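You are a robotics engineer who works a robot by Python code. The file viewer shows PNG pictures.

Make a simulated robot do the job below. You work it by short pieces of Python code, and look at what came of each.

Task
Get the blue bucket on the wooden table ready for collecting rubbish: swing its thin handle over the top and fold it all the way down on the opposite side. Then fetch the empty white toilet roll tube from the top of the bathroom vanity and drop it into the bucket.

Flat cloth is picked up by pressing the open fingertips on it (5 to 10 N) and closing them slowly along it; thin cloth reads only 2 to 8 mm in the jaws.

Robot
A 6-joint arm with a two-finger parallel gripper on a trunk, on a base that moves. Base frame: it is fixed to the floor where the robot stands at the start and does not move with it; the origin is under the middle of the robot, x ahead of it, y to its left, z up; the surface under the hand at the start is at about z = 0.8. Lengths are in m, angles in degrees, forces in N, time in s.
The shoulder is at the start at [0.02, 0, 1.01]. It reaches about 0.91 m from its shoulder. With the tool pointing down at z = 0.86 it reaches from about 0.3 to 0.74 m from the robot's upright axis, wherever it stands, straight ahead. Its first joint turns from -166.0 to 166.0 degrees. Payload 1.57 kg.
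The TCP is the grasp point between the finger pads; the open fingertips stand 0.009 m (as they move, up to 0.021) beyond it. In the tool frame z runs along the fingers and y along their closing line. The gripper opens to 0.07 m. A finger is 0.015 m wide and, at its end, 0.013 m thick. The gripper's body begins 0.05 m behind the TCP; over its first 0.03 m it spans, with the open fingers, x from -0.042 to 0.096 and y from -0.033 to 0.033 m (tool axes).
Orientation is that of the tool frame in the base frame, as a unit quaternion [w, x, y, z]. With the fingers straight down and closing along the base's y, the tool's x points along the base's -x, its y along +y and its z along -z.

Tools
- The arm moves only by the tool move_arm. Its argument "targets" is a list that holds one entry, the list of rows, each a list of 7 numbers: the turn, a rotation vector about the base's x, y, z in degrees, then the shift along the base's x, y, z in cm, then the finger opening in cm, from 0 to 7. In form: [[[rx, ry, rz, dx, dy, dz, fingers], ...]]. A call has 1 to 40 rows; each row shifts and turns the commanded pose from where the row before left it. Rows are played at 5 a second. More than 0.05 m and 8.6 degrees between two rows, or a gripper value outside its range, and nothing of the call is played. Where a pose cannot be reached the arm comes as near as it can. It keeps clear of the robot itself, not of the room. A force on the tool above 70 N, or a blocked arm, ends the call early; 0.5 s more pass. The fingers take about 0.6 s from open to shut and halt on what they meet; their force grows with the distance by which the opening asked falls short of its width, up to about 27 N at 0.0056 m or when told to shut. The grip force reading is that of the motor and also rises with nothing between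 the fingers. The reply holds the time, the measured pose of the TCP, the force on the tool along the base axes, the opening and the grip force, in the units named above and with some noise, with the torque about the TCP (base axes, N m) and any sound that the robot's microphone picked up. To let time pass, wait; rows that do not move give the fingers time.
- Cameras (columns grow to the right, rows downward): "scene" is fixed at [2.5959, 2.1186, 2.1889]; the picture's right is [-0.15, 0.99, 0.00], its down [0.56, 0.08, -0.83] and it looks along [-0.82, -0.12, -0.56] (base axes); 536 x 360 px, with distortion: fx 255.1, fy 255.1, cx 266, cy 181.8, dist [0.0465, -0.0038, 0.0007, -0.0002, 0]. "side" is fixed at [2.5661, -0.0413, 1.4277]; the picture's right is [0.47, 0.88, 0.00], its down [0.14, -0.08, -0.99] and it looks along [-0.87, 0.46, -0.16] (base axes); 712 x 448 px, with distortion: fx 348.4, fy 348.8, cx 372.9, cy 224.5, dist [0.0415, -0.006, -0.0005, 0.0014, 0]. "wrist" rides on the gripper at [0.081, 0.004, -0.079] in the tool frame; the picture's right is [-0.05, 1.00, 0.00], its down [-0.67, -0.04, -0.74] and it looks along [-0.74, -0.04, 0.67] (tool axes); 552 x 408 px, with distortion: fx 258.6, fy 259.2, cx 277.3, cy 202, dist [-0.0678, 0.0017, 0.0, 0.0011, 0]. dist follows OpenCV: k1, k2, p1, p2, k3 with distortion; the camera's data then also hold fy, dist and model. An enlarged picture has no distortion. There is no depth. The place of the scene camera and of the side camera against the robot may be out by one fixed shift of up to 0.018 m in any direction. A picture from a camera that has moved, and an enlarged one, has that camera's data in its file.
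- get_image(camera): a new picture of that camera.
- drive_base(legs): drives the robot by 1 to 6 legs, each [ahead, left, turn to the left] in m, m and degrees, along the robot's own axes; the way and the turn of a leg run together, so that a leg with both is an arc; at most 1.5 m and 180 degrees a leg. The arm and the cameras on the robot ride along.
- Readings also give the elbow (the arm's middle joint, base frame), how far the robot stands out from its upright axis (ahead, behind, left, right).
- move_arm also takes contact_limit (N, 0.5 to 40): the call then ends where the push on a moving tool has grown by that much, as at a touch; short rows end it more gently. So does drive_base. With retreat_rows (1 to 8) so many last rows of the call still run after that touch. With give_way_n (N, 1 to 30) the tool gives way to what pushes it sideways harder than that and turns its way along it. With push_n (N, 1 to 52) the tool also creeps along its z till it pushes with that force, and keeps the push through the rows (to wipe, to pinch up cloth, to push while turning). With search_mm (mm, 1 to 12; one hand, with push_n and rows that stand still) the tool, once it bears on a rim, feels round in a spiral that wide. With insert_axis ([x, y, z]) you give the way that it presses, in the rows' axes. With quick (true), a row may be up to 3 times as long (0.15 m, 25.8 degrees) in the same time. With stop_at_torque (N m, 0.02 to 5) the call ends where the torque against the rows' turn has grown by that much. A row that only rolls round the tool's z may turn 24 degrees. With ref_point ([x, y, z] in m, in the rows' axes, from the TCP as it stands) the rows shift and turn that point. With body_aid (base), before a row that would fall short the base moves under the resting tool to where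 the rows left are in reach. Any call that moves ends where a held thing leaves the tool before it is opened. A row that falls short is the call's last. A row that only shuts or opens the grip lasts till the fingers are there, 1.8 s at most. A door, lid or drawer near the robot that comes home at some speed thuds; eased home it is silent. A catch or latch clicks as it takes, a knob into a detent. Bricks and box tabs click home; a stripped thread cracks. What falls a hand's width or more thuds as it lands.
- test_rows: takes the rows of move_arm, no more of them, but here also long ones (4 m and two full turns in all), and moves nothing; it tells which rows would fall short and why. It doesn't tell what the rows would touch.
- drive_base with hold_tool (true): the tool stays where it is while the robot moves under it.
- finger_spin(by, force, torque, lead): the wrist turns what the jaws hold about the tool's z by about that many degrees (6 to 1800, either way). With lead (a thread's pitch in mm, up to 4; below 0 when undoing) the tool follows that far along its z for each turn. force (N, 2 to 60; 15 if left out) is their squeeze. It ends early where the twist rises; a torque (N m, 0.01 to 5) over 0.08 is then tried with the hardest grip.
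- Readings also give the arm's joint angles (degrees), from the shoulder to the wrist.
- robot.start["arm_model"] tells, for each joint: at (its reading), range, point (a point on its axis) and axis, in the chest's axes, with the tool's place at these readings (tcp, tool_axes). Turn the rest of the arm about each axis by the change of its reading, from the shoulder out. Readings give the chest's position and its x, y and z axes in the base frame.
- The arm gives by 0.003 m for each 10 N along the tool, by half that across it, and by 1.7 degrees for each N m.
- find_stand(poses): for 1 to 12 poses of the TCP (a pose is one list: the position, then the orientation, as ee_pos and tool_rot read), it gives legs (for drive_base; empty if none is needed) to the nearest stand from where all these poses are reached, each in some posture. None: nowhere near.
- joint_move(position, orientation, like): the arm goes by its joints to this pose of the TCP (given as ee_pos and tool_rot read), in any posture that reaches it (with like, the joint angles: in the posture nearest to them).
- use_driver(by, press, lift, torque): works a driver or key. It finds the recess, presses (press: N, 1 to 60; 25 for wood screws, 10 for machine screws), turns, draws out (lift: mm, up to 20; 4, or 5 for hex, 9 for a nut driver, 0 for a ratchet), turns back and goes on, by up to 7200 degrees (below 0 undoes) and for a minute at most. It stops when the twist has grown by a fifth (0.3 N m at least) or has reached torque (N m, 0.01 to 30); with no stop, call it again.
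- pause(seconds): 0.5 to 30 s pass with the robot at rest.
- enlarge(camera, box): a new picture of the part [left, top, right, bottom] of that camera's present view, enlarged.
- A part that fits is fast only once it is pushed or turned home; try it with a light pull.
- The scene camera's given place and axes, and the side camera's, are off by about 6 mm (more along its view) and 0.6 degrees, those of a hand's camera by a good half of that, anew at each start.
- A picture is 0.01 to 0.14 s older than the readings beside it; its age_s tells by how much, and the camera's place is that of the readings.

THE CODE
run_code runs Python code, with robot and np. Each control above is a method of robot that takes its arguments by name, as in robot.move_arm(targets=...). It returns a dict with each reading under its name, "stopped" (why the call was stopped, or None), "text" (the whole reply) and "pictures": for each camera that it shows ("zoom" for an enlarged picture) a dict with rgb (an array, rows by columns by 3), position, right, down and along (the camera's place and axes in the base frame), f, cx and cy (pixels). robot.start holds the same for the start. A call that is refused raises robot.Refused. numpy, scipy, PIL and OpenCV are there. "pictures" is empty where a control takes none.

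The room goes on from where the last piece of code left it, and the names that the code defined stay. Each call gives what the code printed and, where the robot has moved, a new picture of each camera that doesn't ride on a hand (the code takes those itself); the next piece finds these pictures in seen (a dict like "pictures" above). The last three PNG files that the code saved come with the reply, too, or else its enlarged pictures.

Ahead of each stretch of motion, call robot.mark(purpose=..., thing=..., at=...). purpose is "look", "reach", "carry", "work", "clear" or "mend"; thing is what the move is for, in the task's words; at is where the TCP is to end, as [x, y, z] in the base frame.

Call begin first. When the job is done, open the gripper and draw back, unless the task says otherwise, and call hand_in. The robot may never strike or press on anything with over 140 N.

Request:
begin()

```text
The code runs in /workdir/runs/start0.
clock: 0.0
ee_pos: [0.2499, -0.3118, 1.2314]
tool_rot: [0.0, 0.0, 1.0, -0.001]
contact_force: [0.4, 0.6, -0.5]
ft_torque: [0.0, -0.01, 0.01]
gripper_width: 0.0697
grasp_force: 0.0
joint angles: [53.7, 0.4, 0.0, 88.5, 0.0, 91.5, -53.7]
elbow: [0.0417, -0.0342, 1.3735]
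robot x, y, heading: [-0.0026, 0.0005, 0.1]
stands out: [0.365, 0.365, 0.317, 0.366]
chest position: [-0.0039, 0.0077, 1.013]
chest axes: [[1.0, 0.0, 0.0044], [0.0, 1.0, -0.006], [-0.0044, 0.006, 1.0]]
at 0 s; pictures: scene, side
```

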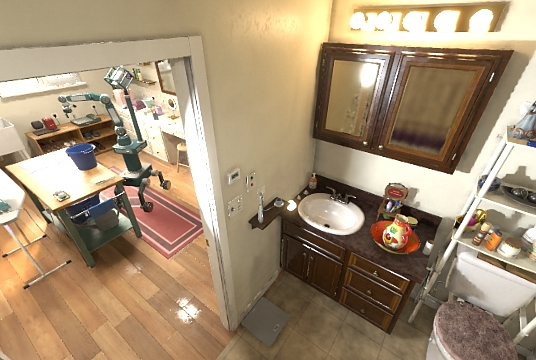

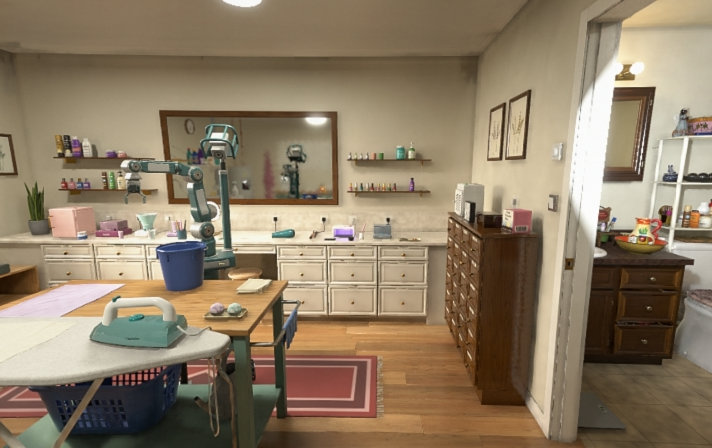

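```python
from PIL import Image
import json
print({k:v for k,v in robot.start.items() if k not in('pictures','text')})
def save(p,name):
    Image.fromarray(p['rgb']).save(name)
def info(p): print({k:v for k,v in p.items() if k!='rgb'}, p['rgb'].shape)
r=robot.enlarge(camera='side',box=[130,215,250,305]); zs=r['pictures']['zoom']; save(zs,'a.png'); info(zs)
r=robot.enlarge(camera='scene',box=[50,125,120,185]); zc=r['pictures']['zoom']; save(zc,'b.png'); info(zc)
r=robot.get_image(camera='wrist'); w0=r['pictures']['wrist']; save(w0,'c.png'); info(w0)
```

```text
{'stopped': None, 'clock': 0.0, 'ee_pos': [0.2499, -0.3118, 1.2314], 'tool_rot': [0.0, 0.0, 1.0, -0.001], 'contact_force': [0.4, 0.6, -0.5], 'ft_torque': [0.0, -0.01, 0.01], 'gripper_width': 0.0697, 'grasp_force': 0.0, 'joint angles': [53.7, 0.4, 0.0, 88.5, 0.0, 91.5, -53.7], 'elbow': [0.0417, -0.0342, 1.3735], 'robot x, y, heading': [-0.0026, 0.0005, 0.1], 'stands out': [0.365, 0.365, 0.317, 0.366], 'chest position': [-0.0039, 0.0077, 1.013], 'chest axes': [[1.0, 0.0, 0.0044], [0.0, 1.0, -0.006], [-0.0044, 0.006, 1.0]], 'arm_model': {'at': [53.74, 0.35, 0.0, 88.49, 0.01, 91.5, -53.74], 'range': [[-164.0, 164.0], [-84.0, 118.0], [0.0, 0.0], [2.0, 147.0], [-164.0, 164.0], [-115.0, 115.0], [-172.0, 172.0]], 'point': [[0.0237, -0.0051, -0.1702], [0.0244, -0.0061, -0.0027], [0.0253, -0.0073, 0.1059], [0.0498, -0.0407, 0.3589], [0.1172, -0.1326, 0.3983], [0.2611, -0.3288, 0.4015], [0.2606, -0.3281, 0.3315]], 'axis': [[-0.0044, 0.006, -1.0], [0.8064, 0.5914, 0.0], [0.0, 0.0, 0.0], [0.8064, 0.5914, 0.0], [0.5914, -0.8063, 0.0128], [0.8064, 0.5914, 0.0003], [-0.0076, 0.0109, -0.9999]], 'slides': [False, False, False, False, False, False, False], 'tcp': [0.2597, -0.3267, 0.2104], 'tool_axes': [[-1.0, 0.0, 0.0076], [0.0001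, 0.9999, 0.0109], [-0.0076, 0.0109, -0.9999]]}}
{'position': array([ 2.5661, -0.0413,  1.4277]), 'right': array([0.4669, 0.8843, 0.    ]), 'down': array([ 0.1422, -0.0751, -0.987 ]), 'along': array([-0.8728,  0.4608, -0.1608]), 'f': 1750.3, 'cx': 1264.0, 'cy': 47.2, 'age_s': 0.061} (449, 712, 3)
{'position': array([2.5959, 2.1186, 2.1889]), 'right': array([-0.1474,  0.9891,  0.    ]), 'down': array([ 0.5555,  0.0828, -0.8274]), 'along': array([-0.8184, -0.122 , -0.5616]), 'f': 1543.8, 'cx': 1337.0, 'cy': 338.4, 'age_s': 0.057} (357, 536, 3)
{'position': array([ 0.1695, -0.3078,  1.3103]), 'right': array([ 0.0536,  0.9986, -0.001 ]), 'down': array([ 0.6653, -0.035 ,  0.7458]), 'along': array([ 0.7447, -0.0406, -0.6662]), 'f': 258.6, 'cx': 277.3, 'cy': 202.0, 'fy': 259.2, 'dist': array([-0.0678,  0.0017,  0.    ,  0.0011,  0.    ]), 'model': 'radial', 'age_s': 0.033} (408, 552, 3)
at 0 s; pictures: a.png, b.png, c.png
```

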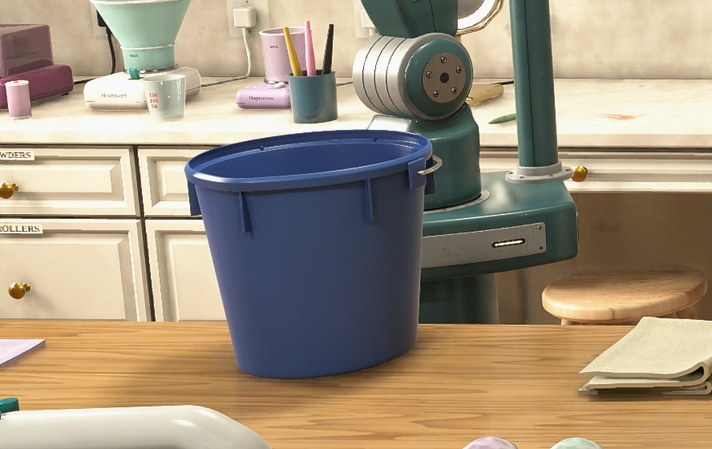

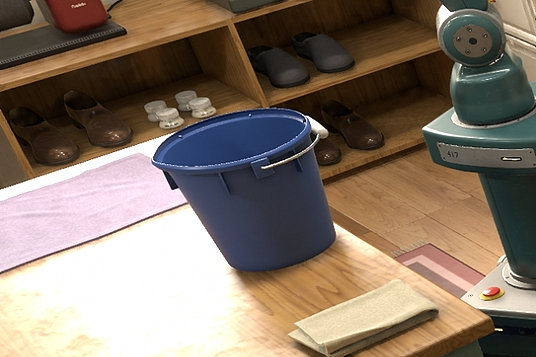

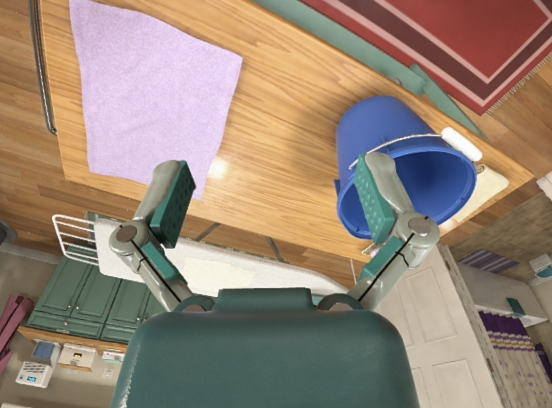

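```python
r=robot.enlarge(camera='wrist',box=[315,85,515,250]); zw=r['pictures']['zoom']; save(zw,'a.png'); info(zw)
r=robot.enlarge(camera='scene',box=[270,160,450,280]); zv=r['pictures']['zoom']; save(zv,'b.png'); info(zv)
r=robot.enlarge(camera='side',box=[580,190,712,290]); zv2=r['pictures']['zoom']; save(zv2,'c.png'); info(zv2)
```

```text
{'position': array([ 0.1695, -0.3078,  1.3103]), 'right': array([ 0.0536,  0.9986, -0.001 ]), 'down': array([ 0.6653, -0.035 ,  0.7458]), 'along': array([ 0.7447, -0.0406, -0.6662]), 'f': 597.3, 'cx': -65.2, 'cy': 292.5, 'age_s': 0.033} (411, 552, 3)
{'position': array([2.5959, 2.1186, 2.1889]), 'right': array([-0.1474,  0.9891,  0.    ]), 'down': array([ 0.5555,  0.0828, -0.8274]), 'along': array([-0.8184, -0.122 , -0.5616]), 'f': 764.1, 'cx': -7.8, 'cy': 65.2, 'age_s': 0.057} (357, 536, 3)
{'position': array([ 2.5661, -0.0413,  1.4277]), 'right': array([0.4669, 0.8843, 0.    ]), 'down': array([ 0.1422, -0.0751, -0.987 ]), 'along': array([-0.8728,  0.4608, -0.1608]), 'f': 1591.3, 'cx': -856.8, 'cy': 154.4, 'age_s': 0.061} (449, 712, 3)
at 0 s; pictures: a.png, b.png, c.png
```

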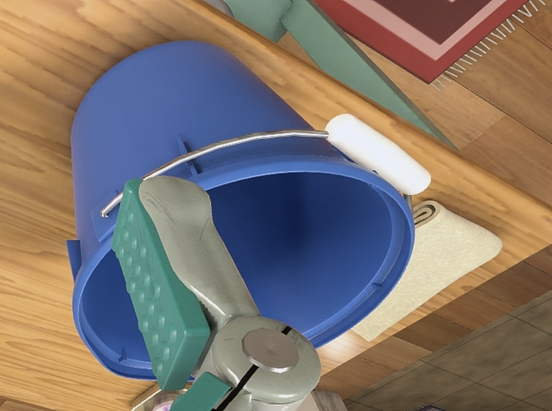

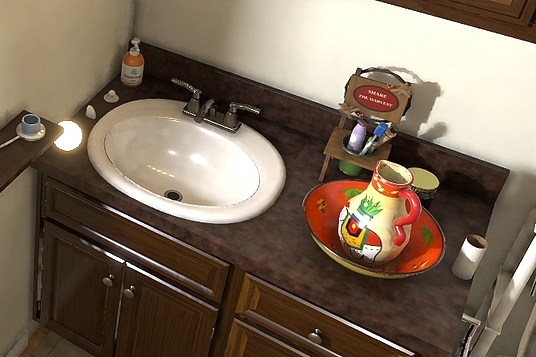

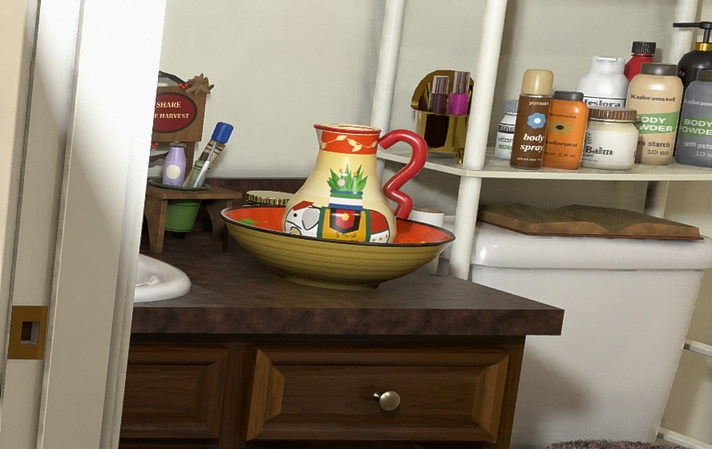

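```python
import cv2
from scipy.spatial.transform import Rotation as Rot
from scipy.optimize import least_squares
def ray(p,u,v):
    fy=p.get('fy',p['f'])
    if p.get('dist') is not None:
        K=np.array([[p['f'],0,p['cx']],[0,fy,p['cy']],[0,0,1.]])
        x,y=cv2.undistortPoints(np.array([[[u,v]]],float),K,np.array(p['dist'],float))[0,0]
    else:
        x,y=(u-p['cx'])/p['f'],(v-p['cy'])/fy
    d=x*np.array(p['right'])+y*np.array(p['down'])+np.array(p['along'])
    return np.array(p['position'],float),d/np.linalg.norm(d)
def proj(p,P):
    P=np.atleast_2d(np.array(P,float))-np.array(p['position'])
    X=np.stack([P@np.array(p['right']),P@np.array(p['down']),P@np.array(p['along'])],1)
    x=X[:,0]/X[:,2];y=X[:,1]/X[:,2]
    fy=p.get('fy',p['f'])
    if p.get('dist') is not None:
        k1,k2,p1,p2,k3=p['dist'];r2=x*x+y*y;s=1+k1*r2+k2*r2*r2+k3*r2**3
        x,y=x*s+2*p1*x*y+p2*(r2+2*x*x),y*s+p1*(r2+2*y*y)+2*p2*x*y
    return np.stack([p['f']*x+p['cx'],fy*y+p['cy']],1)
def tri(*obs):
    A=np.zeros((3,3));b=np.zeros(3);rs=[]
    for p,u,v in obs:
        o,d=ray(p,u,v);M=np.eye(3)-np.outer(d,d);A+=M;b+=M@o;rs.append((o,M))
    X=np.linalg.solve(A,b)
    return X,[float(np.linalg.norm(M@(X-o))) for o,M in rs]
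def onz(p,u,v,z):
    o,d=ray(p,u,v);return o+d*(z-o[2])/d[2]
def zoom(cam,box,name=None,s=1):
    p=robot.enlarge(camera=cam,box=box)['pictures']['zoom']
    if name:
        im=Image.fromarray(p['rgb'])
        if s!=1: im=im.resize((im.width*s,im.height*s),Image.LANCZOS)
        im.save(name)
    return p
np.set_printoptions(precision=4,suppress=True)
zs=zoom('side',[150,235,215,295],'a.png',2);info(zs)
zc=zoom('scene',[60,138,105,175],'b.png',2);info(zc)
zw=zoom('wrist',[325,110,495,245],'c.png',2);info(zw)
```

```text
{'position': array([ 2.5661, -0.0413,  1.4277]), 'right': array([0.4669, 0.8843, 0.    ]), 'down': array([ 0.1422, -0.0751, -0.987 ]), 'along': array([-0.8728,  0.4608, -0.1608]), 'f': 2630.3, 'cx': 1778.1, 'cy': -78.7, 'age_s': 0.061} (449, 712, 3)
{'position': array([2.5959, 2.1186, 2.1889]), 'right': array([-0.1474,  0.9891,  0.    ]), 'down': array([ 0.5555,  0.0828, -0.8274]), 'along': array([-0.8184, -0.122 , -0.5616]), 'f': 2507.4, 'cx': 2029.8, 'cy': 423.2, 'age_s': 0.057} (357, 536, 3)
{'position': array([ 0.1695, -0.3078,  1.3103]), 'right': array([ 0.0536,  0.9986, -0.001 ]), 'down': array([ 0.6653, -0.035 ,  0.7458]), 'along': array([ 0.7447, -0.0406, -0.6662]), 'f': 743.4, 'cx': -125.5, 'cy': 280.6, 'age_s': 0.033} (411, 552, 3)
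at 0 s; pictures: a.png, b.png, c.png
```

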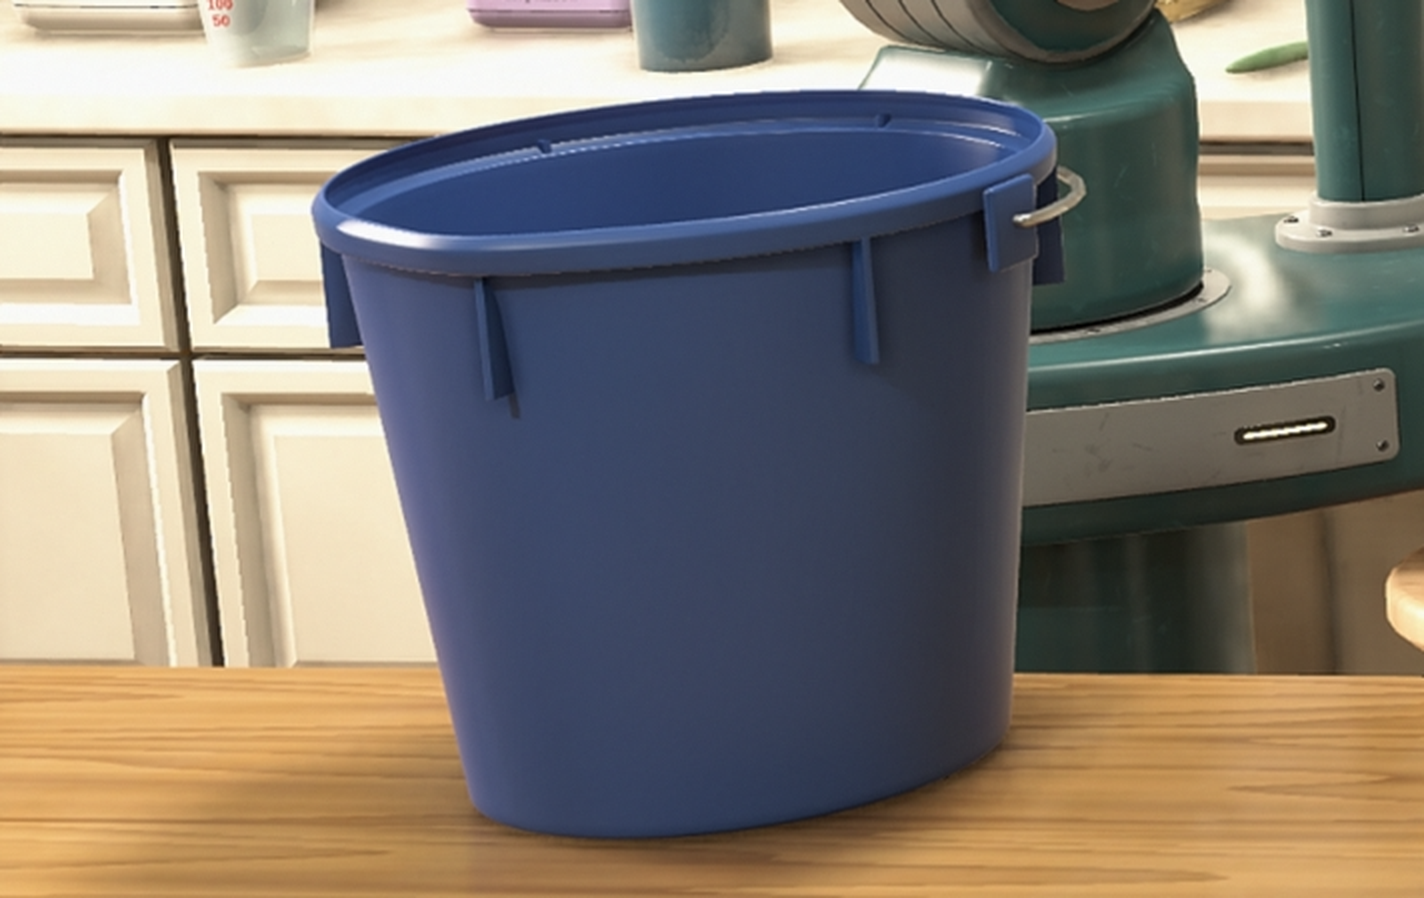

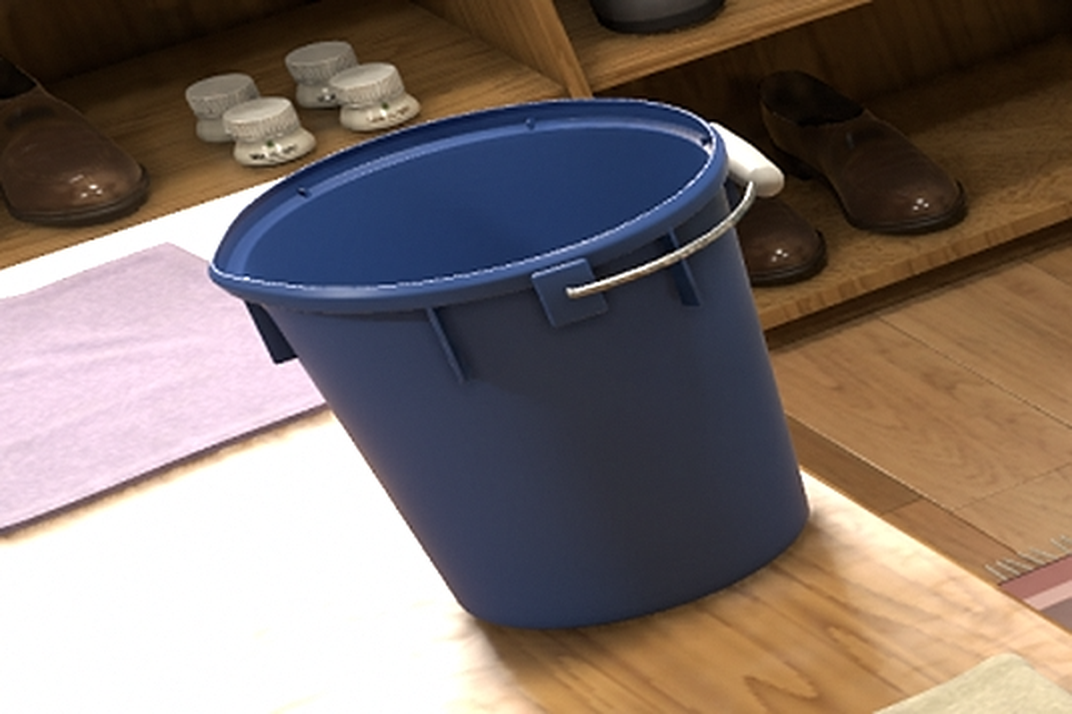

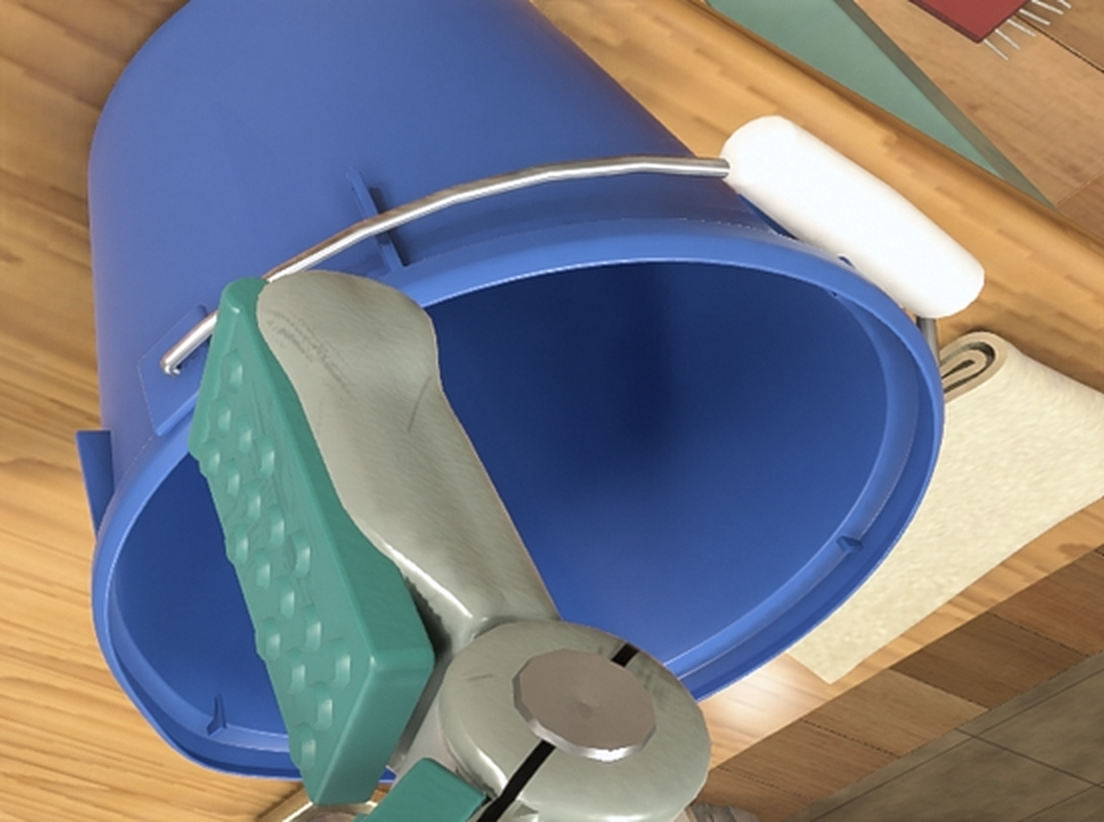

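```python
h=lambda p,u,v:(p,(u+.5)/2-.5,(v+.5)/2-.5)
print('hinge+y',tri(h(zc,572,292),h(zs,1020,220)))
print('grip mid',tri(h(zc,742,158),h(zw,852,215)))
print('grip +y end',tri(h(zc,768,181),h(zw,955,290)))
rim={'s':(zs,[(345,215),(400,229),(480,236),(600,232),(700,222),(800,210),(900,192),(1000,165),(1040,140),(1000,100),(900,90),(800,92),(700,99),(600,109),(500,127),(400,150),(340,175)]),
'c':(zc,[(215,268),(300,285),(400,282),(500,265),(600,235),(680,190),(715,145),(680,108),(600,98),(500,107),(400,132),(300,170),(240,215)]),
'w':(zw,[(480,287),(560,268),(650,259),(750,265),(830,283),(900,322),(938,400),(915,520),(850,603),(750,675),(300,780),(200,765),(130,690),(102,600),(130,515),(185,455)])}
for z in (0.99,1.0,1.01,1.02,1.03):
    print(z)
    for k,(p,pts) in rim.items():
        Q=np.array([onz(*h(p,u,v),z)[:2] for u,v in pts])
        f=least_squares(lambda x:np.linalg.norm(Q-x[:2],axis=1)-x[2],[.5,0,.1])
        print('  ',k,f.x,np.abs(f.fun).max(), cv2.fitEllipse((Q*1000).astype(np.float32)))
```

```text
hinge+y (array([0.6017, 0.0156, 0.9968]), [0.013237556329320726, 0.013237556329320705])
grip mid (array([ 0.4255, -0.0232,  0.9703]), [0.0022532282627603924, 0.002253228262760591])
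grip +y end (array([0.4518, 0.015 , 0.973 ]), [0.0037089646379813205, 0.003708964637981155])
0.99
   s [ 0.3401 -0.0903  0.1217] 0.004582889679145108 ((340.00445556640625, -90.19700622558594), (239.3565673828125, 247.6033477783203), 47.4556999206543)
   c [ 0.5174 -0.1046  0.1098] 0.009307352327945481 ((517.5161743164062, -104.58100128173828), (212.8272247314453, 227.84722900390625), 55.38145065307617)
   w [ 0.5462 -0.0859  0.1257] 0.00529070637547438 ((546.1739501953125, -86.04966735839844), (248.7010955810547, 253.54855346679688), 50.747379302978516)
1.0
   s [ 0.3909 -0.0892  0.1189] 0.004478184724597198 ((390.8634033203125, -89.07987213134766), (233.8880615234375, 241.94642639160156), 47.45573425292969)
   c [ 0.5347 -0.086   0.1089] 0.009229719663169392 ((534.8519287109375, -86.03749084472656), (211.05203247070312, 225.94674682617188), 55.38142776489258)
   w [ 0.5344 -0.0928  0.1218] 0.005125526659435567 ((534.4139404296875, -92.9728775024414), (240.9364776611328, 245.63258361816406), 50.74751281738281)
1.01
   s [ 0.4418 -0.0881  0.1161] 0.004373480636914298 ((441.7223205566406, -87.96273040771484), (228.41954040527344, 236.28952026367188), 47.45564651489258)
   c [ 0.5521 -0.0675  0.1079] 0.009152087902260367 ((552.1876831054688, -67.4939956665039), (209.27685546875, 224.04629516601562), 55.381446838378906)
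   w [ 0.5227 -0.0997  0.1178] 0.004960346941980276 ((522.6538696289062, -99.89608764648438), (233.17184448242188, 237.7166290283203), 50.74758529663086)
1.02
   s [ 0.4926 -0.087   0.1133] 0.004268776678401046 ((492.5812683105469, -86.8456039428711), (222.95103454589844, 230.63259887695312), 47.45576477050781)
   c [ 0.5694 -0.0489  0.107 ] 0.009074454751780786 ((569.5234375, -48.95048522949219), (207.5016632080078, 222.1458282470703), 55.381385803222656)
   w [ 0.5109 -0.1067  0.1139] 0.004795167215425861 ((510.8938293457031, -106.81929016113281), (225.40721130371094, 229.80062866210938), 50.747310638427734)
1.03
   s [ 0.5435 -0.0858  0.1105] 0.004164072753405981 ((543.440185546875, -85.72846221923828), (217.48252868652344, 224.97569274902344), 47.455806732177734)
   c [ 0.5868 -0.0304  0.1061] 0.00899682289564574 ((586.8591918945312, -30.406978607177734), (205.72647094726562, 220.24533081054688), 55.38136291503906)
   w [ 0.4991 -0.1136  0.11  ] 0.004629987411198008 ((499.1337890625, -113.74249267578125), (217.642578125, 221.88467407226562), 50.74734115600586)
at 0 s; pictures: none, as the robot has not moved
```

```python
S0=robot.start['pictures']['side'];C0=robot.start['pictures']['scene']
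tcp0=np.array(robot.start['ee_pos'])
print(proj(S0,tcp0),proj(C0,tcp0))
u,v=proj(S0,tcp0)[0]; gs=zoom('side',[int(u-35),int(v-40),int(u+45),int(v+10)],'a.png',2)
u,v=proj(C0,tcp0)[0]; gc=zoom('scene',[int(u-25),int(v-25),int(u+25),int(v+8)],'b.png',2)
print(proj(gs,tcp0)*2+.5,proj(gc,tcp0)*2+.5)
fc=zoom('scene',[0,90,300,360],'c.png',2)
for uv in [(533,177),(245,0),(400,90),(65,178),(42,0),(440,240)]: print(uv,onz(w0,*uv,0.8))
```

```text
[[130.6301 203.2213]] [[ 70.0949 114.1301]]
[[630.4308 722.4367]] [[531.2872 540.8899]]
(533, 177) [0.6714 0.3958 0.8   ]
(245, 0) [ 0.2472 -0.3652  0.8   ]
(400, 90) [ 0.4123 -0.0716  0.8   ]
(65, 178) [ 0.6072 -0.9323  0.8   ]
(42, 0) [ 0.207  -0.7105  0.8   ]
(440, 240) [0.9793 0.2446 0.8   ]
at 0 s; pictures: a.png, b.png, c.png
```

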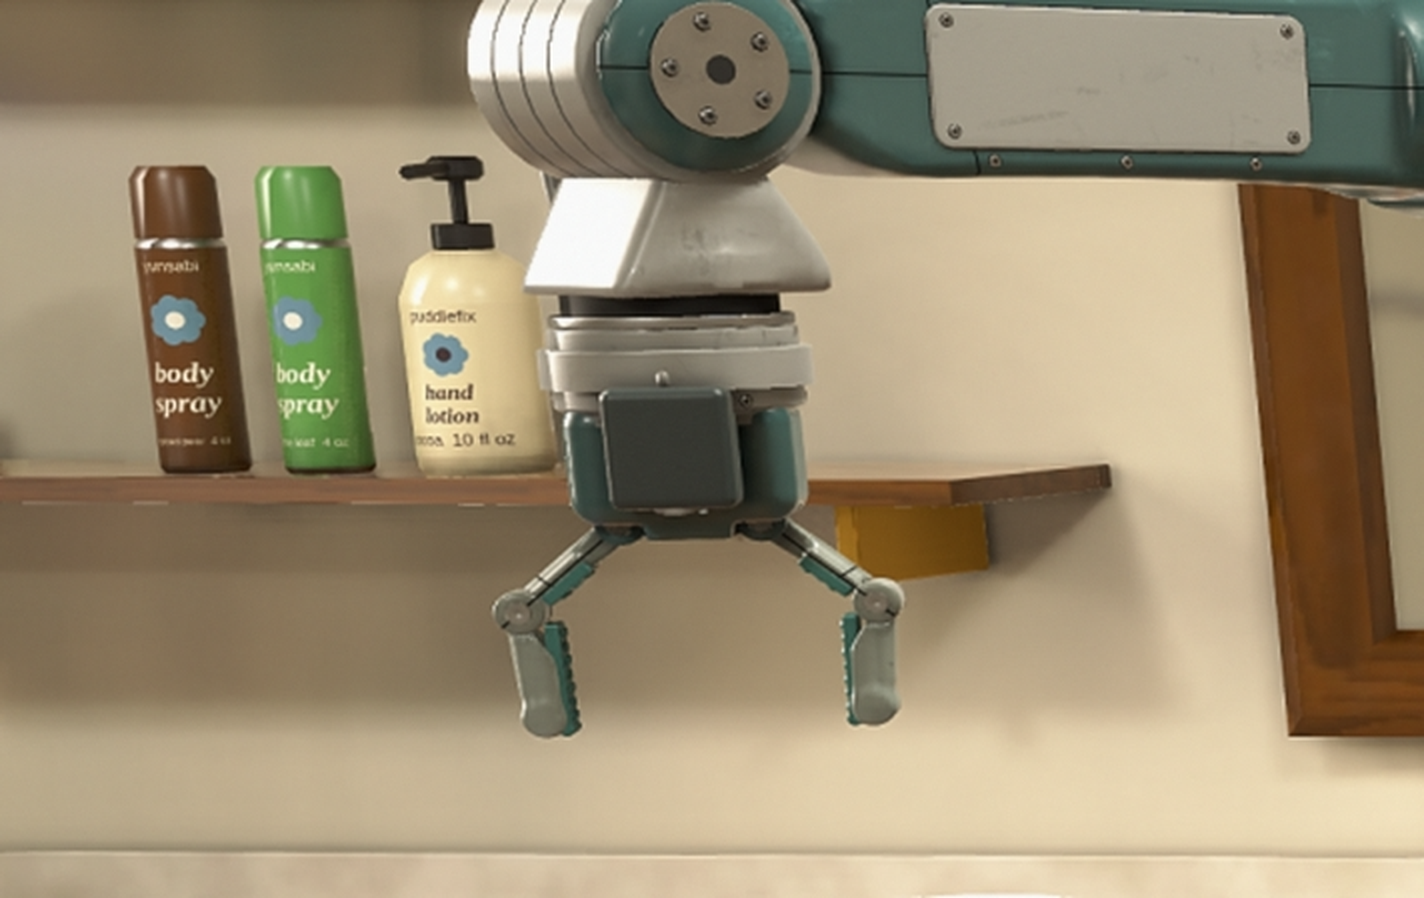

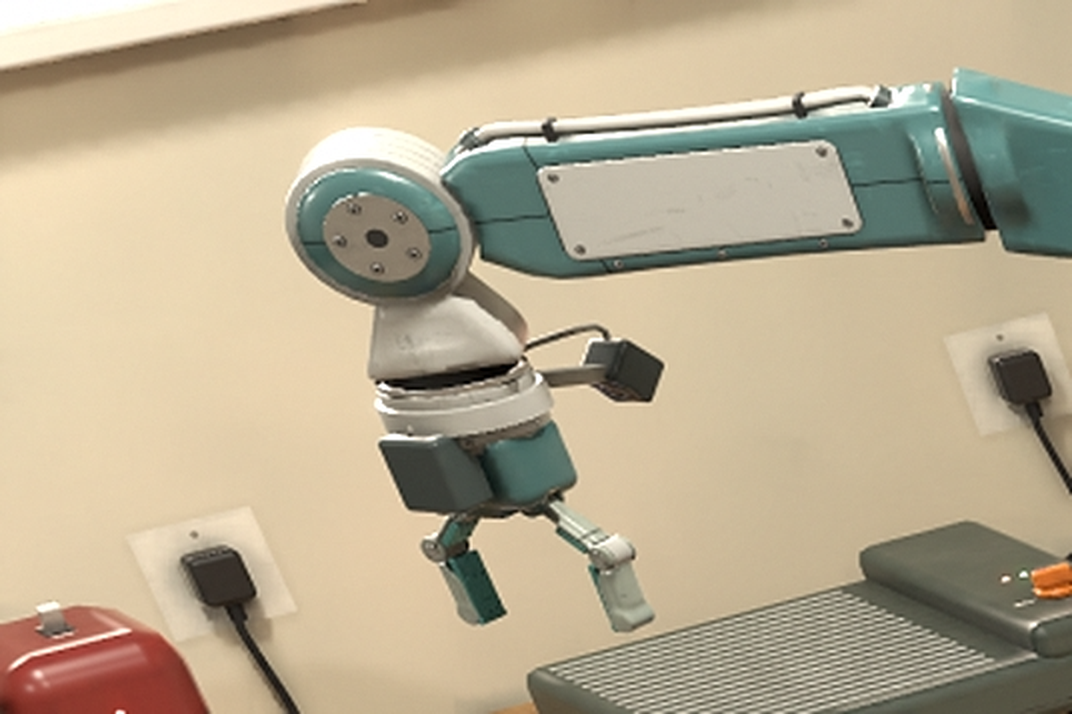

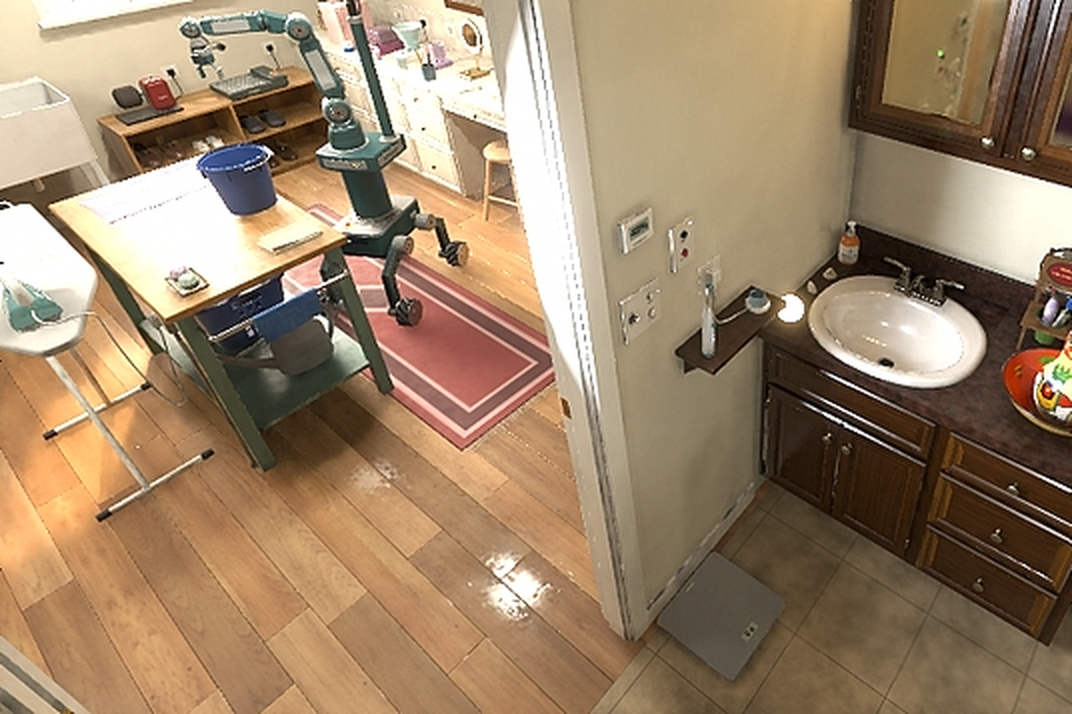

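```python
def align(p,u,v,P):
    o,d=ray(p,u,v);t=(P-o)/np.linalg.norm(P-o);ax=np.cross(d,t)
    return Rot.from_rotvec(ax/np.linalg.norm(ax)*np.arcsin(np.linalg.norm(ax)))
Rs=align(*h(gs,710,698),tcp0);Rc=align(*h(gc,548,602),tcp0)
print(np.degrees(Rs.as_rotvec()),np.degrees(Rc.as_rotvec()))
def fix(p,R,t=np.zeros(3)):
    q=dict(p)
    for k in('right','down','along'): q[k]=R.apply(np.array(p[k]))
    q['position']=np.array(p['position'])+t
    return q
def res(x,full=False):
    c=x[:3];r=x[3]
    cams={'s':(Rot.from_rotvec(x[4:7]),x[7:10]),'c':(Rot.from_rotvec(x[10:13]),x[13:16]),'w':(Rot.from_rotvec(x[16:19]),x[19:22])}
    az,dz,rh,th,Rh=x[22:27]
    out=[]
    for k,(p,pts) in rim.items():
        q=fix(p,*cams[k]);a=np.linspace(0,2*np.pi,2000)
        C=proj(q,np.stack([c[0]+r*np.cos(a),c[1]+r*np.sin(a),c[2]+0*a],1))
        s=np.dot(c-q['position'],q['along'])/q['f']
        for u,v in pts:
            _,uu,vv=h(p,u,v)
            out.append(cv2.pointPolygonTest(C.astype(np.float32),(uu,vv),True)*s/0.002)
    def pt(p,k,u,v,P,sg):
        o,d=ray(*h(fix(p,*cams[k]),u,v));e=(P-o)-d*np.dot(P-o,d);out.extend(e/sg)
    pt(gs,'s',710,698,tcp0,.002);pt(gc,'c',548,602,tcp0,.002)
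    ax=np.array([np.cos(az),np.sin(az),0]);n=np.array([-np.sin(az),np.cos(az),0]);H=c-[0,0,dz]
    pt(zc,'c',572,292,H+rh*ax,.002);pt(zs,'s',1020,220,H+rh*ax,.002);pt(zw,'w',170,367,H-rh*ax,.002)
    G=H+Rh*(np.cos(th)*n+np.sin(th)*np.array([0,0,1]))
    pt(zc,'c',742,158,G,.003);pt(zw,'w',850,213,G,.002)
    out.extend(x[4:7]/.008);out.extend(x[10:13]/.008);out.extend(x[16:19]/.004)
    out.extend(x[7:10]/.011);out.extend(x[13:16]/.011);out.extend(x[19:22]/.003)
    if full: return H,G,cams
    return np.array(out)
x0=np.r_[.51,-.1,1.02,.113,Rs.as_rotvec(),0,0,0,Rc.as_rotvec(),np.zeros(9),1.0,.02,.12,0,.13]
f=least_squares(res,x0,diff_step=None,x_scale=.01,jac=lambda x:np.stack([(res(x+2e-4*e)-res(x-2e-4*e))/4e-4 for e in np.eye(len(x))],1))
print(f.x,f.cost,np.degrees(f.x[[22,25]]));H,G,cams=res(f.x,True);print(H,G)
Cq=fix(C0,*cams['c']);Sq=fix(S0,*cams['s']);fcq=fix(fc,*cams['c'])
for nm,uv in dict(jamb_in=(635,640),jamb_out=(607,625),jamb2=(78,714),leg1=(385,393),leg2=(266,470),scale1=(657,622),scale2=(732,682),scale3=(786,603),van1=(768,478),van2=(1045,642),rug=(462,448),iron=(212,453),wheel1=(410,322),wheel2=(458,265)).items():
    print(nm,onz(*h(fcq,*uv),0))
for nm,uv in dict(t1=(346,236),t2=(166,318),t3=(49,205)).items(): print(nm,onz(*h(fcq,*uv),0.8))
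print('tube top',tri((fix(zv,*cams['c']),476,241),(fix(zv2,*cams['s']),427,211)))
fb=zoom('scene',[220,170,536,360],'c.png',2)
fs=zoom('side',[430,150,712,448],'b.png',2)
```

```text
[-0.0245 -0.158   0.5067] [-0.3291  0.3408 -0.0589]
[ 0.5114 -0.1074  1.0172  0.1132 -0.0033 -0.0011  0.0061  0.0031 -0.0059
 -0.0038 -0.0097  0.004  -0.0017 -0.0018  0.0022 -0.0046 -0.0007  0.0012
 -0.0005  0.0019 -0.0003 -0.0026  0.9993  0.0205  0.1195 -0.0588  0.123 ] 14.644668205139917 [57.2579 -3.3669]
[ 0.5114 -0.1074  0.9967] [ 0.4081 -0.041   0.9895]
jamb_in [1.5672 1.6752 0.    ]
jamb_out [1.5352 1.5767 0.    ]
jamb2 [1.9911 0.1515 0.    ]
leg1 [0.7076 0.3352 0.    ]
leg2 [1.1493 0.1006 0.    ]
scale1 [1.504 1.73  0.   ]
scale2 [1.643  1.9871 0.    ]
scale3 [1.3864 2.1272 0.    ]
van1 [0.9165 2.0258 0.    ]
van2 [1.3955 2.9189 0.    ]
rug [0.9435 0.8059 0.    ]
iron [ 1.1049 -0.1702  0.    ]
wheel1 [0.2463 0.1946 0.    ]
wheel2 [-0.2437  0.2052  0.    ]
t1 [0.6752 0.4034 0.8   ]
t2 [1.193  0.1201 0.8   ]
t3 [ 0.6218 -0.9352  0.8   ]
tube top (array([1.2669, 2.9977, 0.9048]), [0.004951743700441883, 0.004951743700442412])
at 0 s; pictures: c.png, b.png
```

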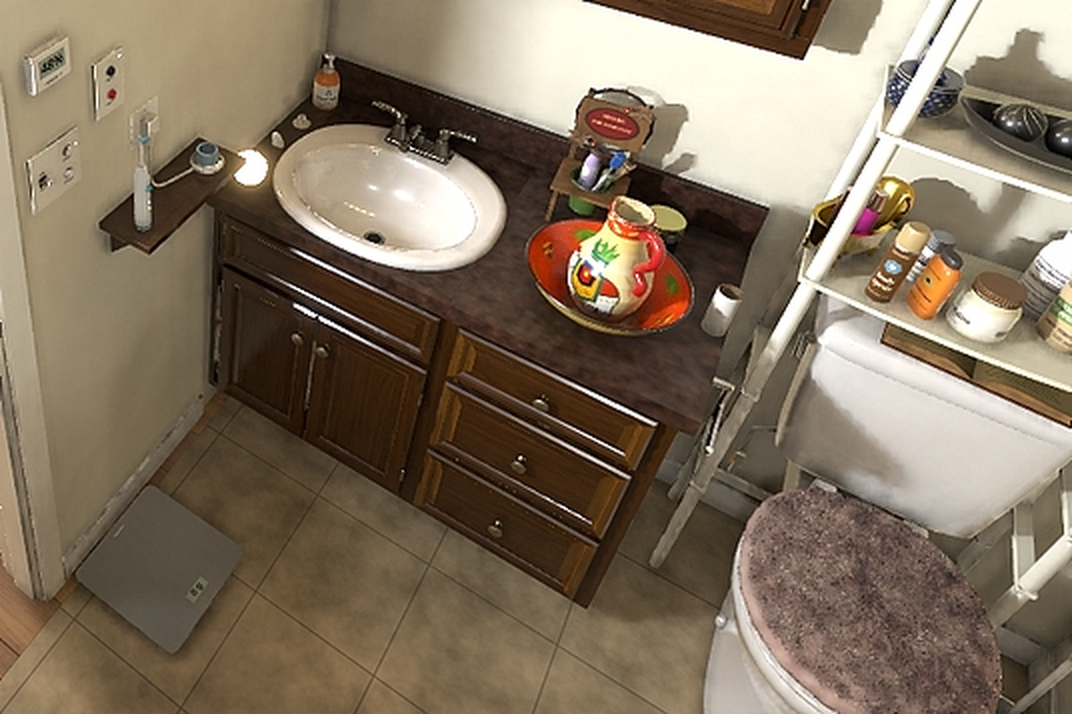

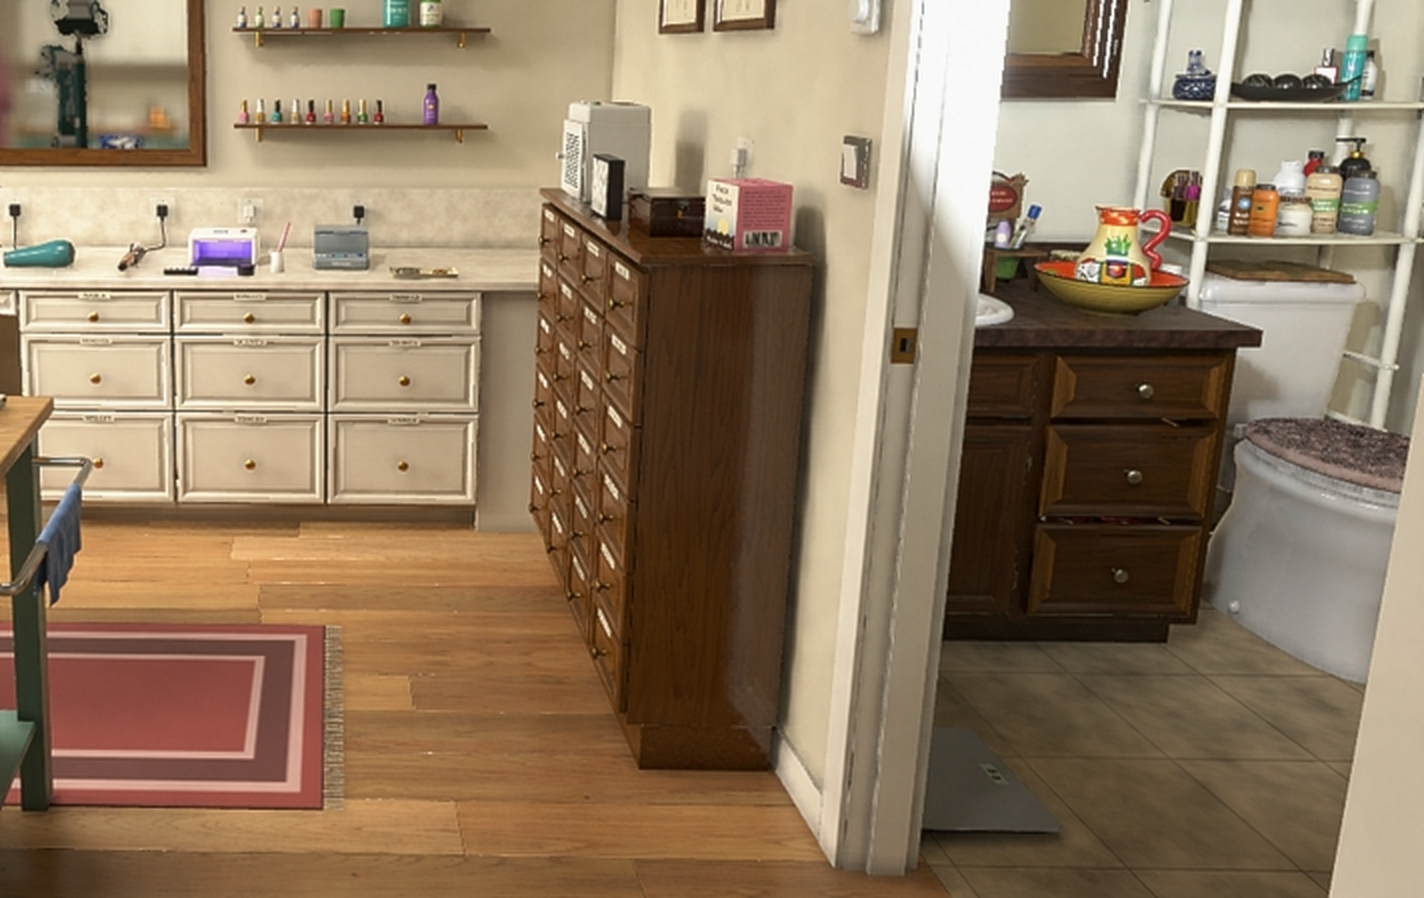

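```python
AM=robot.start['arm_model']
def q2R(q): return Rot.from_quat([q[1],q[2],q[3],q[0]])
def R2q(R):
    x,y,z,w=R.as_quat();return [float(w),float(x),float(y),float(z)]
def fk(q,st):
    R=Rot.identity();t=np.zeros(3);pts=[]
    for i in range(7):
        ax=np.array(AM['axis'][i]);p=np.array(AM['point'][i]);pts.append(R.apply(p)+t)
        if np.linalg.norm(ax)<.5: continue
        Ri=Rot.from_rotvec(ax/np.linalg.norm(ax)*np.radians(q[i]-AM['at'][i]))
        t=t+R.apply(p-Ri.apply(p));R=R*Ri
    Cm=Rot.from_matrix(np.array(st['chest axes']).T);cp=np.array(st['chest position'])
    return Cm.apply(R.apply(AM['tcp'])+t)+cp, Cm*R*Rot.from_matrix(np.array(AM['tool_axes']).T), Cm.apply(pts)+cp
idx=[0,1,3,4,5,6];lo=np.array(AM['range'])[idx,0];hi=np.array(AM['range'])[idx,1]
def ik(P,R,q0,st):
    def e(x):
        q=np.zeros(7);q[idx]=x;p,r,_=fk(q,st);return np.r_[p-P,0.2*(r*R.inv()).as_rotvec()]
    s=least_squares(e,np.clip(np.array(q0)[idx],lo+.01,hi-.01),bounds=(lo,hi));q=np.zeros(7);q[idx]=s.x
    return q,np.linalg.norm(s.fun)
Z=np.array([0,0,1.])
az=f.x[22];a=np.array([np.cos(az),np.sin(az),0]);n=np.array([-np.sin(az),np.cos(az),0]);Rh=0.125
def tipz(w): return 0.009+np.sqrt(.04**2-(0.0286-(0.07-w)/2)**2)-0.028
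def toolR(phi,lean=0):
    p=np.radians(phi);z=-n*np.cos(p)-Z*np.sin(p);x=-a;y=np.cross(z,x)
    return Rot.from_matrix(np.stack([x,y,z],1))*Rot.from_euler('y',-lean,degrees=True)
def gpos(th): return H+Rh*(np.cos(np.radians(th))*n+np.sin(np.radians(th))*Z)
q=robot.start['joint angles']
for th,phi,lean in [(-4,35,0),(-4,42,0),(-4,42,15),(20,58,0),(50,72,0),(90,90,0),(130,105,0),(160,118,0),(184,125,0),(184,125,15),(184,130,25),(184,120,15)]:
    q,e=ik(gpos(th),toolR(phi,lean),q,robot.start);print(th,phi,lean,q.round(0),round(e,4))
for phi,lean,back in [(42,0,.05),(45,0,.05),(50,0,.05),(42,-10,.05),(42,0,.03)]:
    R=toolR(phi,lean);q,e=ik(gpos(-4)+R.apply([0,-.012,-back]),R,[0,0,0,140,0,30,-50],robot.start);print(phi,lean,back,q.round(0),round(e,4))
```

```text
-4 35 0 [ -10.   -1.    0.  147. -106.   35.   48.] 0.0038
-4 42 0 [ -8.  -3.   0. 145. -94.  29.  34.] 0.0
-4 42 15 [   2.   -6.    0.  147. -135.   12.   67.] 0.0099
20 58 0 [ -2.  -7.   0. 132. -34.  33. -30.] 0.0
50 72 0 [  5.  -1.   0. 113. -10.  52. -57.] 0.0
90 90 0 [ 13.  17.   0.  84.  -0.  79. -70.] 0.0
130 105 0 [ 17.  41.   0.  52.   4. 101. -74.] 0.0
160 118 0 [ 18.  59.   0.  31.   8. 115. -74.] 0.0119
184 125 0 [ 19.  64.   0.  31.   9. 115. -74.] 0.0212
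184 125 15 [ 23.  65.   0.  28.  23. 115. -70.] 0.0068
184 130 25 [ 25.  66.   0.  30.  34. 115. -67.] 0.0062
184 120 15 [ 23.  63.   0.  32.  21. 111. -73.] 0.0
42 0 0.05 [-12. -13.   0. 145. -75.  33.  16.] 0.0
45 0 0.05 [-10. -13.   0. 143. -68.  32.   8.] 0.0
50 0 0.05 [ -8. -12.   0. 140. -55.  31.  -6.] 0.0
42 -10 0.05 [-18.  -7.   0. 140. -70.  46.  16.] 0.0
42 0 0.03 [-10.  -9.   0. 145. -81.  30.  21.] 0.0
at 0 s; pictures: none, as the robot has not moved
```

```python
from scipy.spatial.transform import Slerp
cmd={'p':np.array(robot.start['ee_pos']),'R':q2R(robot.start['tool_rot']),'w':0.07}
def rows_of(poses,start=None):
    p,R=(cmd['p'],cmd['R']) if start is None else start;out=[]
    for P,Q,w in poses:
        out.append([*map(float,np.degrees((Q*R.inv()).as_rotvec())),*map(float,(P-p)*100),float(w*100)]);p,R=P,Q
    return out
def ease(N): s=np.arange(1,N+1)/N;return s*s*(3-2*s)
def line(A,B,N,ctrl=None):
    sl=Slerp([0,1],Rot.concatenate([A[1],B[1]]));out=[]
    for s in ease(N):
        P=A[0]*(1-s)+B[0]*s if ctrl is None else (1-s)**2*A[0]+2*s*(1-s)*ctrl+s*s*B[0]
        out.append((P,sl(s),A[2]*(1-s)+B[2]*s))
    return out
def now(): return (cmd['p'],cmd['R'],cmd['w'])
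def show(r): print({k:r[k] for k in ('stopped','clock','ee_pos','tool_rot','contact_force','gripper_width','grasp_force','joint angles','robot x, y, heading') if k in r})
def go(poses,**kw):
    global last
    r=robot.move_arm(targets=[rows_of(poses)],**kw);last=r
    if r['stopped']: cmd.update(p=np.array(r['ee_pos']),R=q2R(r['tool_rot']))
    else: cmd.update(p=poses[-1][0],R=poses[-1][1],w=poses[-1][2])
    print(r['text']);return r
R1=toolR(44);w1=0.06
hook=gpos(-4)-R1.apply([0,w1/2-.010-.008,tipz(w1)-.012])
pre=hook-R1.apply([0,0,.04])
app=line(now(),(pre,R1,w1),16,ctrl=pre-R1.apply([0,0,.07])+[0,-.04,.03])
print(pre,hook,np.abs(rows_of(app)).max(0))
print(robot.test_rows(targets=[rows_of(app+[(hook,R1,w1)])])['text'])
arc=[(gpos(t),toolR(p,l),.03) for t,p,l in [(20,58,0),(50,72,0),(90,90,5),(130,105,10),(160,118,20),(184,122,22)]]
print(robot.test_rows(targets=[rows_of(app+[(hook,R1,w1)]+arc)])['text'])
q=robot.start['joint angles']
for P,R,w in app+[(hook,R1,w1)]:
    q,e=ik(P,R,q,robot.start);print(P,q.round(0),round(e,4))
```

```text
[ 0.3885 -0.0284  1.0253] [ 0.4127 -0.0439  0.9975] [3.9098 2.1342 5.0419 1.3871 3.3783 1.9837 6.9888]
every row is in reach
every row is in reach
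[ 0.2521 -0.3058  1.2285] [ 53.  -2.   0.  91.  -0.  91. -54.] 0.0
[ 0.2581 -0.289   1.2205] [ 51.  -4.   0.  95.  -0.  88. -53.] 0.0
[ 0.2672 -0.264   1.2083] [ 47.  -8.   0. 100.  -1.  83. -52.] 0.0
[ 0.2787 -0.2335  1.1928] [ 41. -11.   0. 106.  -2.  78. -49.] 0.0
[ 0.2917 -0.2001  1.1749] [ 34. -15.   0. 112.  -4.  72. -46.] 0.0
[ 0.3054 -0.1663  1.1556] [ 27. -18.   0. 118.  -7.  66. -42.] 0.0
[ 0.3193 -0.1343  1.1358] [ 19. -19.   0. 123. -12.  60. -36.] 0.0
[ 0.3327 -0.1056  1.1162] [ 11. -20.   0. 128. -17.  54. -30.] 0.0
[ 0.3452 -0.0814  1.0974] [  4. -19.   0. 131. -24.  49. -24.] 0.0
[ 0.3563 -0.0623  1.08  ] [ -1. -18.   0. 135. -32.  44. -17.] 0.0
[ 0.366  -0.0482  1.0644] [ -5. -17.   0. 137. -40.  40. -11.] 0.0
[ 0.374  -0.0386  1.0511] [ -7. -15.   0. 139. -49.  36.  -4.] 0.0
[ 0.3803 -0.0329  1.0402] [ -9. -13.   0. 141. -58.  34.   2.] 0.0
[ 0.3848 -0.0299  1.0322] [-10. -12.   0. 143. -66.  32.   8.] 0.0
[ 0.3876 -0.0287  1.0271] [-10. -11.   0. 144. -71.  31.  11.] 0.0
[ 0.3885 -0.0284  1.0253] [-10. -11.   0. 144. -73.  31.  13.] 0.0
[ 0.4127 -0.0439  0.9975] [ -6.  -4.   0. 143. -85.  27.  24.] 0.0
at 0 s; pictures: scene, side
```

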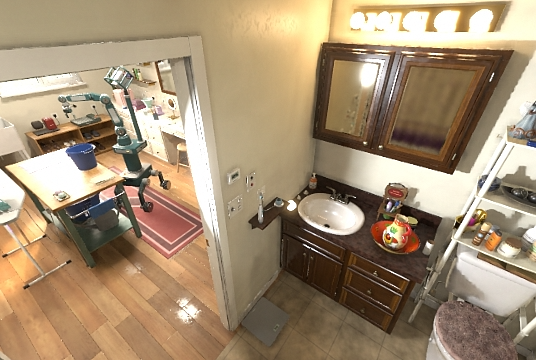

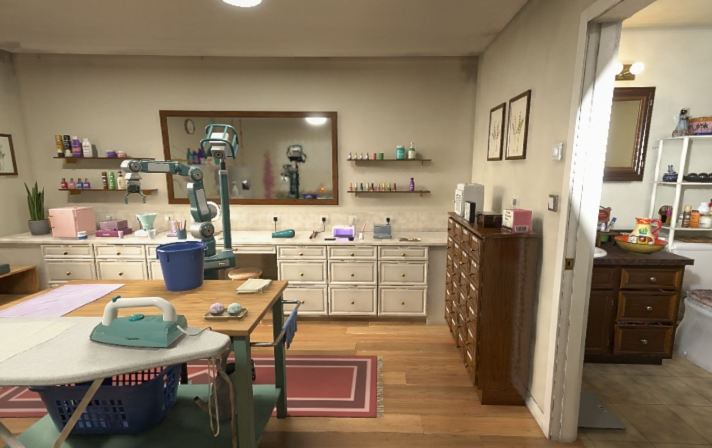

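```python
robot.mark(purpose='reach',thing='thin handle of the blue bucket',at=[float(x) for x in hook])
r1=go(app)
print(r1['pictures'].keys())
w1p=robot.get_image(camera='wrist')['pictures']['wrist'];info(w1p)
def save2(p,name): Image.fromarray(p['rgb']).resize((p['rgb'].shape[1]*2,p['rgb'].shape[0]*2),Image.LANCZOS).save(name)
save2(w1p,'a.png')
zc1=zoom('scene',[60,135,110,172],'b.png',2)
zs1=zoom('side',[150,220,215,275],'c.png',2)
```

```text
clock: 4.2
ee_pos: [0.3896, -0.0297, 1.0245]
tool_rot: [0.188, -0.441, 0.807, -0.343]
contact_force: [0.0, -0.7, 0.5]
ft_torque: [0.0, -0.06, 0.01]
gripper_width: 0.0594
grasp_force: 0.1
joint angles: [-8.1, -9.9, 0.0, 143.5, -74.3, 28.9, 13.4]
elbow: [-0.0033, -0.0024, 1.3745]
joints allow a turn about the tool's z of: [160.0, -180.0]
robot x, y, heading: [-0.0026, 0.0005, 0.1]
stands out: [0.426, 0.364, 0.318, 0.321]
chest position: [-0.0054, 0.0073, 1.0119]
chest axes: [[1.0, 0.0, 0.0044], [0.0, 1.0, -0.007], [-0.0044, 0.007, 1.0]]
dict_keys([])
{'position': array([ 0.2948, -0.0655,  1.0758]), 'right': array([-0.5562,  0.4192, -0.7174]), 'down': array([-0.0699,  0.8368,  0.5431]), 'along': array([ 0.828 ,  0.3522, -0.4361]), 'f': 258.6, 'cx': 277.3, 'cy': 202.0, 'fy': 259.2, 'dist': array([-0.0678,  0.0017,  0.    ,  0.0011,  0.    ]), 'model': 'radial', 'age_s': 0.045} (408, 552, 3)
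at 4 s; pictures: scene, side, a.png, b.png, c.png
```

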